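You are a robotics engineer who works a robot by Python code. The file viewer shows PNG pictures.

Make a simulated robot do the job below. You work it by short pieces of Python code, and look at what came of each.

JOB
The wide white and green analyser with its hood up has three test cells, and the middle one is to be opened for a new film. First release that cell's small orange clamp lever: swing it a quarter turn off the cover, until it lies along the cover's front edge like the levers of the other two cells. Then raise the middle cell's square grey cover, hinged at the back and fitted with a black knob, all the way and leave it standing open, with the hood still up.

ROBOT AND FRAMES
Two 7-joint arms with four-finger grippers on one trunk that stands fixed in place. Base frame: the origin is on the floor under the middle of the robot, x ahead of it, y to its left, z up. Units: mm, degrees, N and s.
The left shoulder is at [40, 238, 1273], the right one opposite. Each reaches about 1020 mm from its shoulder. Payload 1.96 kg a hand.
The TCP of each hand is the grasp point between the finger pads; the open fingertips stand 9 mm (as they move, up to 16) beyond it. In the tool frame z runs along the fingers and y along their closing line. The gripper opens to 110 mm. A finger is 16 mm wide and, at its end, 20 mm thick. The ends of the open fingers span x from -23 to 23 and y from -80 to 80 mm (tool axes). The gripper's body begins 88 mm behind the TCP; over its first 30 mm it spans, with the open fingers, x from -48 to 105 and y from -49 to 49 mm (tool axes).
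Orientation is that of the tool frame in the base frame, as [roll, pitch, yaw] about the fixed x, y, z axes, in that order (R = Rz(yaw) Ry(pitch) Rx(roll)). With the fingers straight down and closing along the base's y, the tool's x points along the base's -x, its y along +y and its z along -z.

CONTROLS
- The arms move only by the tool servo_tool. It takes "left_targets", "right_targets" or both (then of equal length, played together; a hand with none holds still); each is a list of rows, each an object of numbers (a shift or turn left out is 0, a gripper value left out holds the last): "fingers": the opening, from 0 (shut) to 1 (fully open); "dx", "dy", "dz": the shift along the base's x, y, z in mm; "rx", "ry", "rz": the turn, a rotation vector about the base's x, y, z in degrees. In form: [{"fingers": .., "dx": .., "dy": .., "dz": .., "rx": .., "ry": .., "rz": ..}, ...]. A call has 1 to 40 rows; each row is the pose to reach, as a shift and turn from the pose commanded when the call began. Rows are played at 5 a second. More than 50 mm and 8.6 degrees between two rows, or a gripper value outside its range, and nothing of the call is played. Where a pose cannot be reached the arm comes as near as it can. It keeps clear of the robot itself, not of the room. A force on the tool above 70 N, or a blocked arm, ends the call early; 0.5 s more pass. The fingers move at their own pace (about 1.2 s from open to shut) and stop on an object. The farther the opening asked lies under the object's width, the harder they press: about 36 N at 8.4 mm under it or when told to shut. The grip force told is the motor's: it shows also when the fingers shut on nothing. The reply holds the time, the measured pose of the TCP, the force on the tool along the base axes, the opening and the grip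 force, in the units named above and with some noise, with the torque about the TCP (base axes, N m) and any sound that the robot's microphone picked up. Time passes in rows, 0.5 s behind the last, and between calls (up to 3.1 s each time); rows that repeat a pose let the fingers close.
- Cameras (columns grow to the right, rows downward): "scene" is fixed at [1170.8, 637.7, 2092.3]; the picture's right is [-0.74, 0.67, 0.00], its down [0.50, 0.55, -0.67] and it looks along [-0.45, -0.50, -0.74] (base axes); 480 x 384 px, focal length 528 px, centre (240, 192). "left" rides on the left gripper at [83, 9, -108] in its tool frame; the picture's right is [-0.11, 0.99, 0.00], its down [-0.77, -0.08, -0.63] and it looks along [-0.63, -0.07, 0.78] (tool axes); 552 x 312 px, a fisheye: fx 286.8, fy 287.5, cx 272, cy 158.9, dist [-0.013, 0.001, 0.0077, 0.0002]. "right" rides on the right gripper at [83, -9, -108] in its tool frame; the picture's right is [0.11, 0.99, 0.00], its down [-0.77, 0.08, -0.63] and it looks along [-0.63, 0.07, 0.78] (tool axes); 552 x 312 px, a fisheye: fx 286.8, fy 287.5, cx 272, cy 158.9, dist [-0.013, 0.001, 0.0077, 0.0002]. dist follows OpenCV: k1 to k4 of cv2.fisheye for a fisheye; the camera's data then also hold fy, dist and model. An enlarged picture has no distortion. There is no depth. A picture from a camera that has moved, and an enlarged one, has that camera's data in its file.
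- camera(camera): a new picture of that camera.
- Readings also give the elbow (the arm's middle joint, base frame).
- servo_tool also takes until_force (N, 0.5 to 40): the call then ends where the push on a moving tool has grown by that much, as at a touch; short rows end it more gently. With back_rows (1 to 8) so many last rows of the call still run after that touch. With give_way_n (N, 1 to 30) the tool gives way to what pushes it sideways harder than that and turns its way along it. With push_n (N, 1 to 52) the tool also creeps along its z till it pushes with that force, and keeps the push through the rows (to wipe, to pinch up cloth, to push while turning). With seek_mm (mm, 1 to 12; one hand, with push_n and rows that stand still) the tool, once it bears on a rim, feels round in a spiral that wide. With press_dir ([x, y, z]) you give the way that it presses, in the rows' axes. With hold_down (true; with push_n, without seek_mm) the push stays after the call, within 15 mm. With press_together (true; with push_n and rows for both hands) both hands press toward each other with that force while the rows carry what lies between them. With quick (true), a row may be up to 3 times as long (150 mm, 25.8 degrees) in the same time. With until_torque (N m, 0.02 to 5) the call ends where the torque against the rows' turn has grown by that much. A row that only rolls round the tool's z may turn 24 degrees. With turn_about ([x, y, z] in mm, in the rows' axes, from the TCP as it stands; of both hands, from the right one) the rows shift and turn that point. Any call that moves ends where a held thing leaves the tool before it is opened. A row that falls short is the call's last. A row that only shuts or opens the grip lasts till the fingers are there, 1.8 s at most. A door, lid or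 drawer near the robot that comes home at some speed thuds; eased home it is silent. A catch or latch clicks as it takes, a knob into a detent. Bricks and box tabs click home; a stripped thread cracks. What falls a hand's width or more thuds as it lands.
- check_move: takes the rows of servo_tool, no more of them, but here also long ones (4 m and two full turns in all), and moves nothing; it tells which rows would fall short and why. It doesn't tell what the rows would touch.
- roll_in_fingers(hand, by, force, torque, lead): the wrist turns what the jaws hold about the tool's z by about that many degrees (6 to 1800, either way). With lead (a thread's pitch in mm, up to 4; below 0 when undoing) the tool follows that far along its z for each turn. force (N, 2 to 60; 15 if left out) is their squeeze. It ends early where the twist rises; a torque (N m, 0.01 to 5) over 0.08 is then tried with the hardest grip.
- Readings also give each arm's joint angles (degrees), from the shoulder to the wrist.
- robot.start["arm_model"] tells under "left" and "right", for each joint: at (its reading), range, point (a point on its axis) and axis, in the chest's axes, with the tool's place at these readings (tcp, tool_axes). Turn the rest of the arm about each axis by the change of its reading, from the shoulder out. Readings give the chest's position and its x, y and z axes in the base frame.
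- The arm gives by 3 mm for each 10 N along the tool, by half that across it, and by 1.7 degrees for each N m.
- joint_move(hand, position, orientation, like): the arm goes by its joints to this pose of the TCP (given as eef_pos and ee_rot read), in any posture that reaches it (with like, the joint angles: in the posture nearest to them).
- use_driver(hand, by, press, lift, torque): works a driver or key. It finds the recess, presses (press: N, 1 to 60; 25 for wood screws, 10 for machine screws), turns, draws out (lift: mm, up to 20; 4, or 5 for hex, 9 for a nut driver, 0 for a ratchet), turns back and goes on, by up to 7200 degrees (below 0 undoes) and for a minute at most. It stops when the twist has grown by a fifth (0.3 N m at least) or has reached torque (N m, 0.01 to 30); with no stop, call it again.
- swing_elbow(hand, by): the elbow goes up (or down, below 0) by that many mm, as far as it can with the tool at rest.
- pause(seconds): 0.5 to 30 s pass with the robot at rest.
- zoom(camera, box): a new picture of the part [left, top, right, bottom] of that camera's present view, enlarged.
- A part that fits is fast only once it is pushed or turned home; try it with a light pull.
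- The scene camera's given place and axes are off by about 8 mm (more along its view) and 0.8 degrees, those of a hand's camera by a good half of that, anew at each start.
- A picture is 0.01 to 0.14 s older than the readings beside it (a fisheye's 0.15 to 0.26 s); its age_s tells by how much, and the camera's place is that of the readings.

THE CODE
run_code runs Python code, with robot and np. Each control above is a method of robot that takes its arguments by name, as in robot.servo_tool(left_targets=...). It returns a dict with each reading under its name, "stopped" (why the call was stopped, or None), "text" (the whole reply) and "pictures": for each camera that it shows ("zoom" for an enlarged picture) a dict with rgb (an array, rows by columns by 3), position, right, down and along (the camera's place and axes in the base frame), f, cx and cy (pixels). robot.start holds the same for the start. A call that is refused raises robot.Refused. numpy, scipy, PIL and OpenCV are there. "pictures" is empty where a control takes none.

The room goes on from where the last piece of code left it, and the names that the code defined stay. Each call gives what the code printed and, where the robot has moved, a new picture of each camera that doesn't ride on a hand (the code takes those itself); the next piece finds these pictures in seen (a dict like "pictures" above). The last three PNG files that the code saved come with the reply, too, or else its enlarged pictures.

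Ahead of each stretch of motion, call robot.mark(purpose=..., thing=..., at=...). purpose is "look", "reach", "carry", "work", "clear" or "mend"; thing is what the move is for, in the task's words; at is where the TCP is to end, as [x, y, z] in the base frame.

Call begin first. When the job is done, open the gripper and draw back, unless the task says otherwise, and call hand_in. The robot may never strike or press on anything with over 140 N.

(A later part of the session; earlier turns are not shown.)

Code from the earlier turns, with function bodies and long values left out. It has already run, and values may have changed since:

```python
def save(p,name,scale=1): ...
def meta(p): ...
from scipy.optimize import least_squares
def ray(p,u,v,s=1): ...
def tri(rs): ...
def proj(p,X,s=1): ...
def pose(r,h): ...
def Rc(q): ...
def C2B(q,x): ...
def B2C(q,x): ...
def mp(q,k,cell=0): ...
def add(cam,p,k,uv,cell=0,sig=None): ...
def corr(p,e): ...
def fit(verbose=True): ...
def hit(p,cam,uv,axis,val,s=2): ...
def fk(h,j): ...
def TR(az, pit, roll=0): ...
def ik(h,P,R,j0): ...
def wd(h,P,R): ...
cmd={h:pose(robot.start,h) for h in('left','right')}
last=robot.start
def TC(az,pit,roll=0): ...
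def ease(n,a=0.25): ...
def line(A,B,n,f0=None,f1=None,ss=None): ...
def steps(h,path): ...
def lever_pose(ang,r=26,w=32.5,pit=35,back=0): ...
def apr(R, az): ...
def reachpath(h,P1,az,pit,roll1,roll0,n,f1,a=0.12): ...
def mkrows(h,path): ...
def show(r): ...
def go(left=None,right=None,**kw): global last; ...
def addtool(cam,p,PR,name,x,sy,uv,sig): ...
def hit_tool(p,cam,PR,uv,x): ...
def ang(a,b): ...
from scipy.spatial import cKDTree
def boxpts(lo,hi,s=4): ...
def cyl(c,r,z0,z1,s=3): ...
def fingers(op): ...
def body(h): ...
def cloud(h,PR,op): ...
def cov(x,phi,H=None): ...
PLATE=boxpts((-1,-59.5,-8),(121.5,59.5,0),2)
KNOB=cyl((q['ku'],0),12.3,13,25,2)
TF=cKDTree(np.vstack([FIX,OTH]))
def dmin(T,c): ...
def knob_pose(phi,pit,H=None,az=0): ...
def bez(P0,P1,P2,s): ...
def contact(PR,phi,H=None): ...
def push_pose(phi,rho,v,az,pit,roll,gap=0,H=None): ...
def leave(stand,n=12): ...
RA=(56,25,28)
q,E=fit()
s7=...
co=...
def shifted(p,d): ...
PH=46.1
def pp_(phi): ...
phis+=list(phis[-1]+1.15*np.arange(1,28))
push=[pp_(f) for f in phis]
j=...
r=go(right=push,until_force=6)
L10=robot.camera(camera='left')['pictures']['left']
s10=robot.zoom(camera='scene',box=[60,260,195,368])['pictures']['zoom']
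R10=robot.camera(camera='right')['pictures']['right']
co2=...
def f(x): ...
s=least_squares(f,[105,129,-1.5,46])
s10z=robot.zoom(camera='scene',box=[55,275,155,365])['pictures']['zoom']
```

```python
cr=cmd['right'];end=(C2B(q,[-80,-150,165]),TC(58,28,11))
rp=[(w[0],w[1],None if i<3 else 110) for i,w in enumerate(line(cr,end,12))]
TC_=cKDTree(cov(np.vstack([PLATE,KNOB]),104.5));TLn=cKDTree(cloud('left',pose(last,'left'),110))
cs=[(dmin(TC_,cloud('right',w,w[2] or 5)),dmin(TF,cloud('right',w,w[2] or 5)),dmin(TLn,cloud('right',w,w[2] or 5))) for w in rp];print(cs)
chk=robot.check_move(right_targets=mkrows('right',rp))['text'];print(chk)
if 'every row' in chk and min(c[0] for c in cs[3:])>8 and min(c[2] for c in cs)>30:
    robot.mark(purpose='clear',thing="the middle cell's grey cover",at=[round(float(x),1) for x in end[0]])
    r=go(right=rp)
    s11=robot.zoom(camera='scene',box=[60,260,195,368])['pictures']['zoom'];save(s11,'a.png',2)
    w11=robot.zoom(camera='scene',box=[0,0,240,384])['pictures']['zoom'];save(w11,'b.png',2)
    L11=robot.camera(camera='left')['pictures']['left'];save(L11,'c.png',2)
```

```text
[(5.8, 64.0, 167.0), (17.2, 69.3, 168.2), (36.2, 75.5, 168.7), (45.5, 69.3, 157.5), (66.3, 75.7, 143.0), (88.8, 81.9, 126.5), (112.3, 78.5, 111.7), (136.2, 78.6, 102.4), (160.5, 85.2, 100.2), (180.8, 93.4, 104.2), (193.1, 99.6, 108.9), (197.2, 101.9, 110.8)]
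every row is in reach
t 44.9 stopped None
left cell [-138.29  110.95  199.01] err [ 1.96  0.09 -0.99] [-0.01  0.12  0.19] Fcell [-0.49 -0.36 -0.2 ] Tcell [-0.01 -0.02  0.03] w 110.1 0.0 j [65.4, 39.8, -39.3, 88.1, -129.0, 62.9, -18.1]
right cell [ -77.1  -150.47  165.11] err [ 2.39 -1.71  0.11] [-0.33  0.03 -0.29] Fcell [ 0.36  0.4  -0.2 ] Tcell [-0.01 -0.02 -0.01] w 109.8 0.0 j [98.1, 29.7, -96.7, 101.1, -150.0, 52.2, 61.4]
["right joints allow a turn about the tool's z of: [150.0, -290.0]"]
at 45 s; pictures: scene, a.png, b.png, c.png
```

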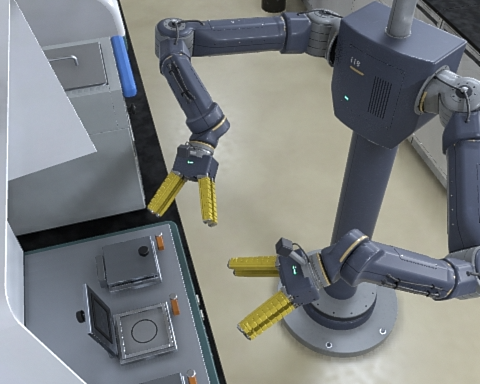

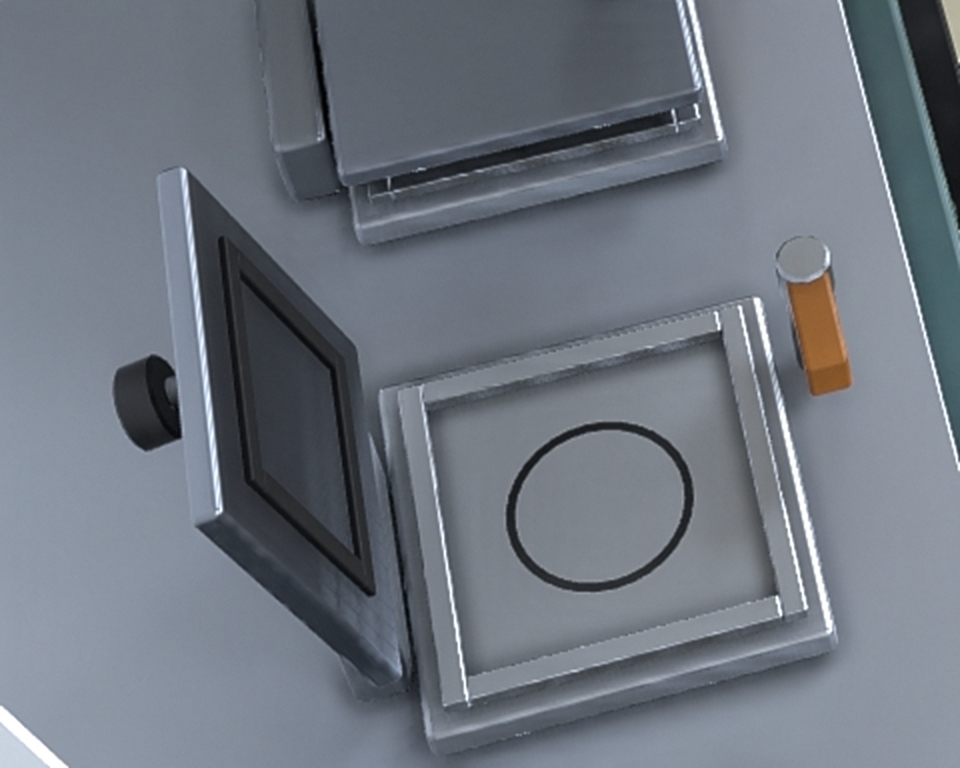

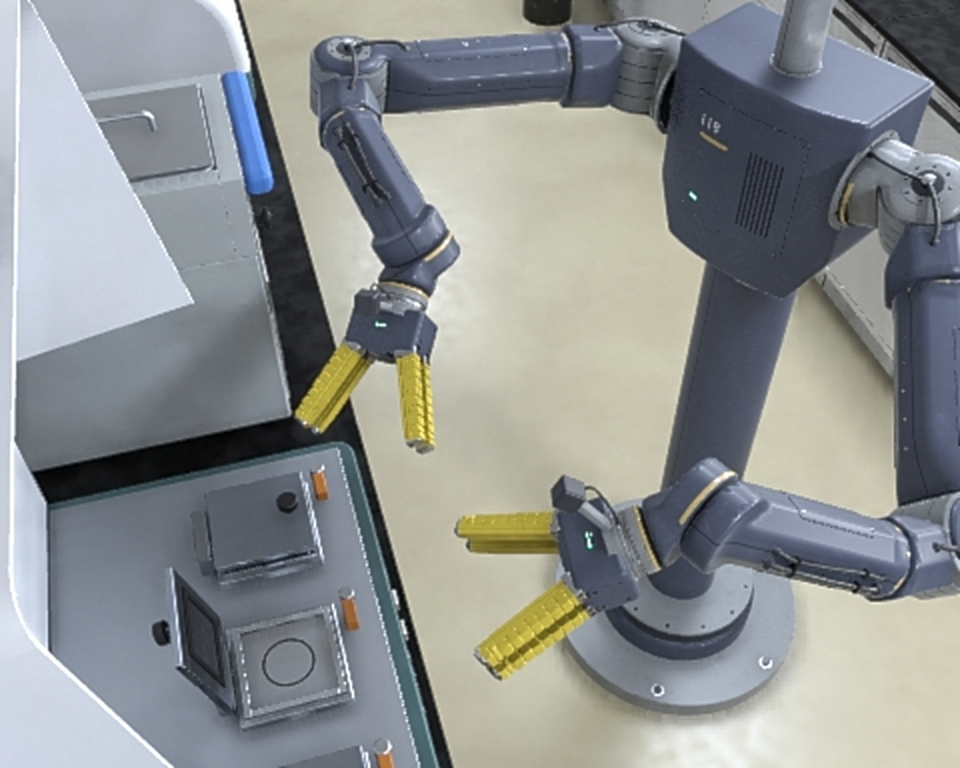

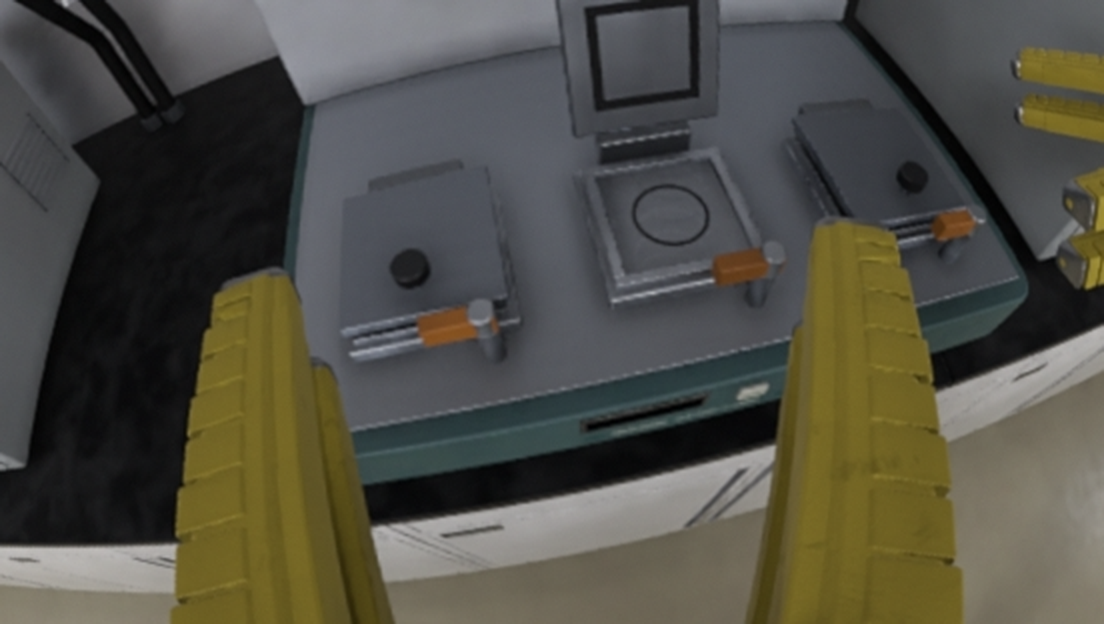

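Request:
hand_in()

```text
Handed in.
```

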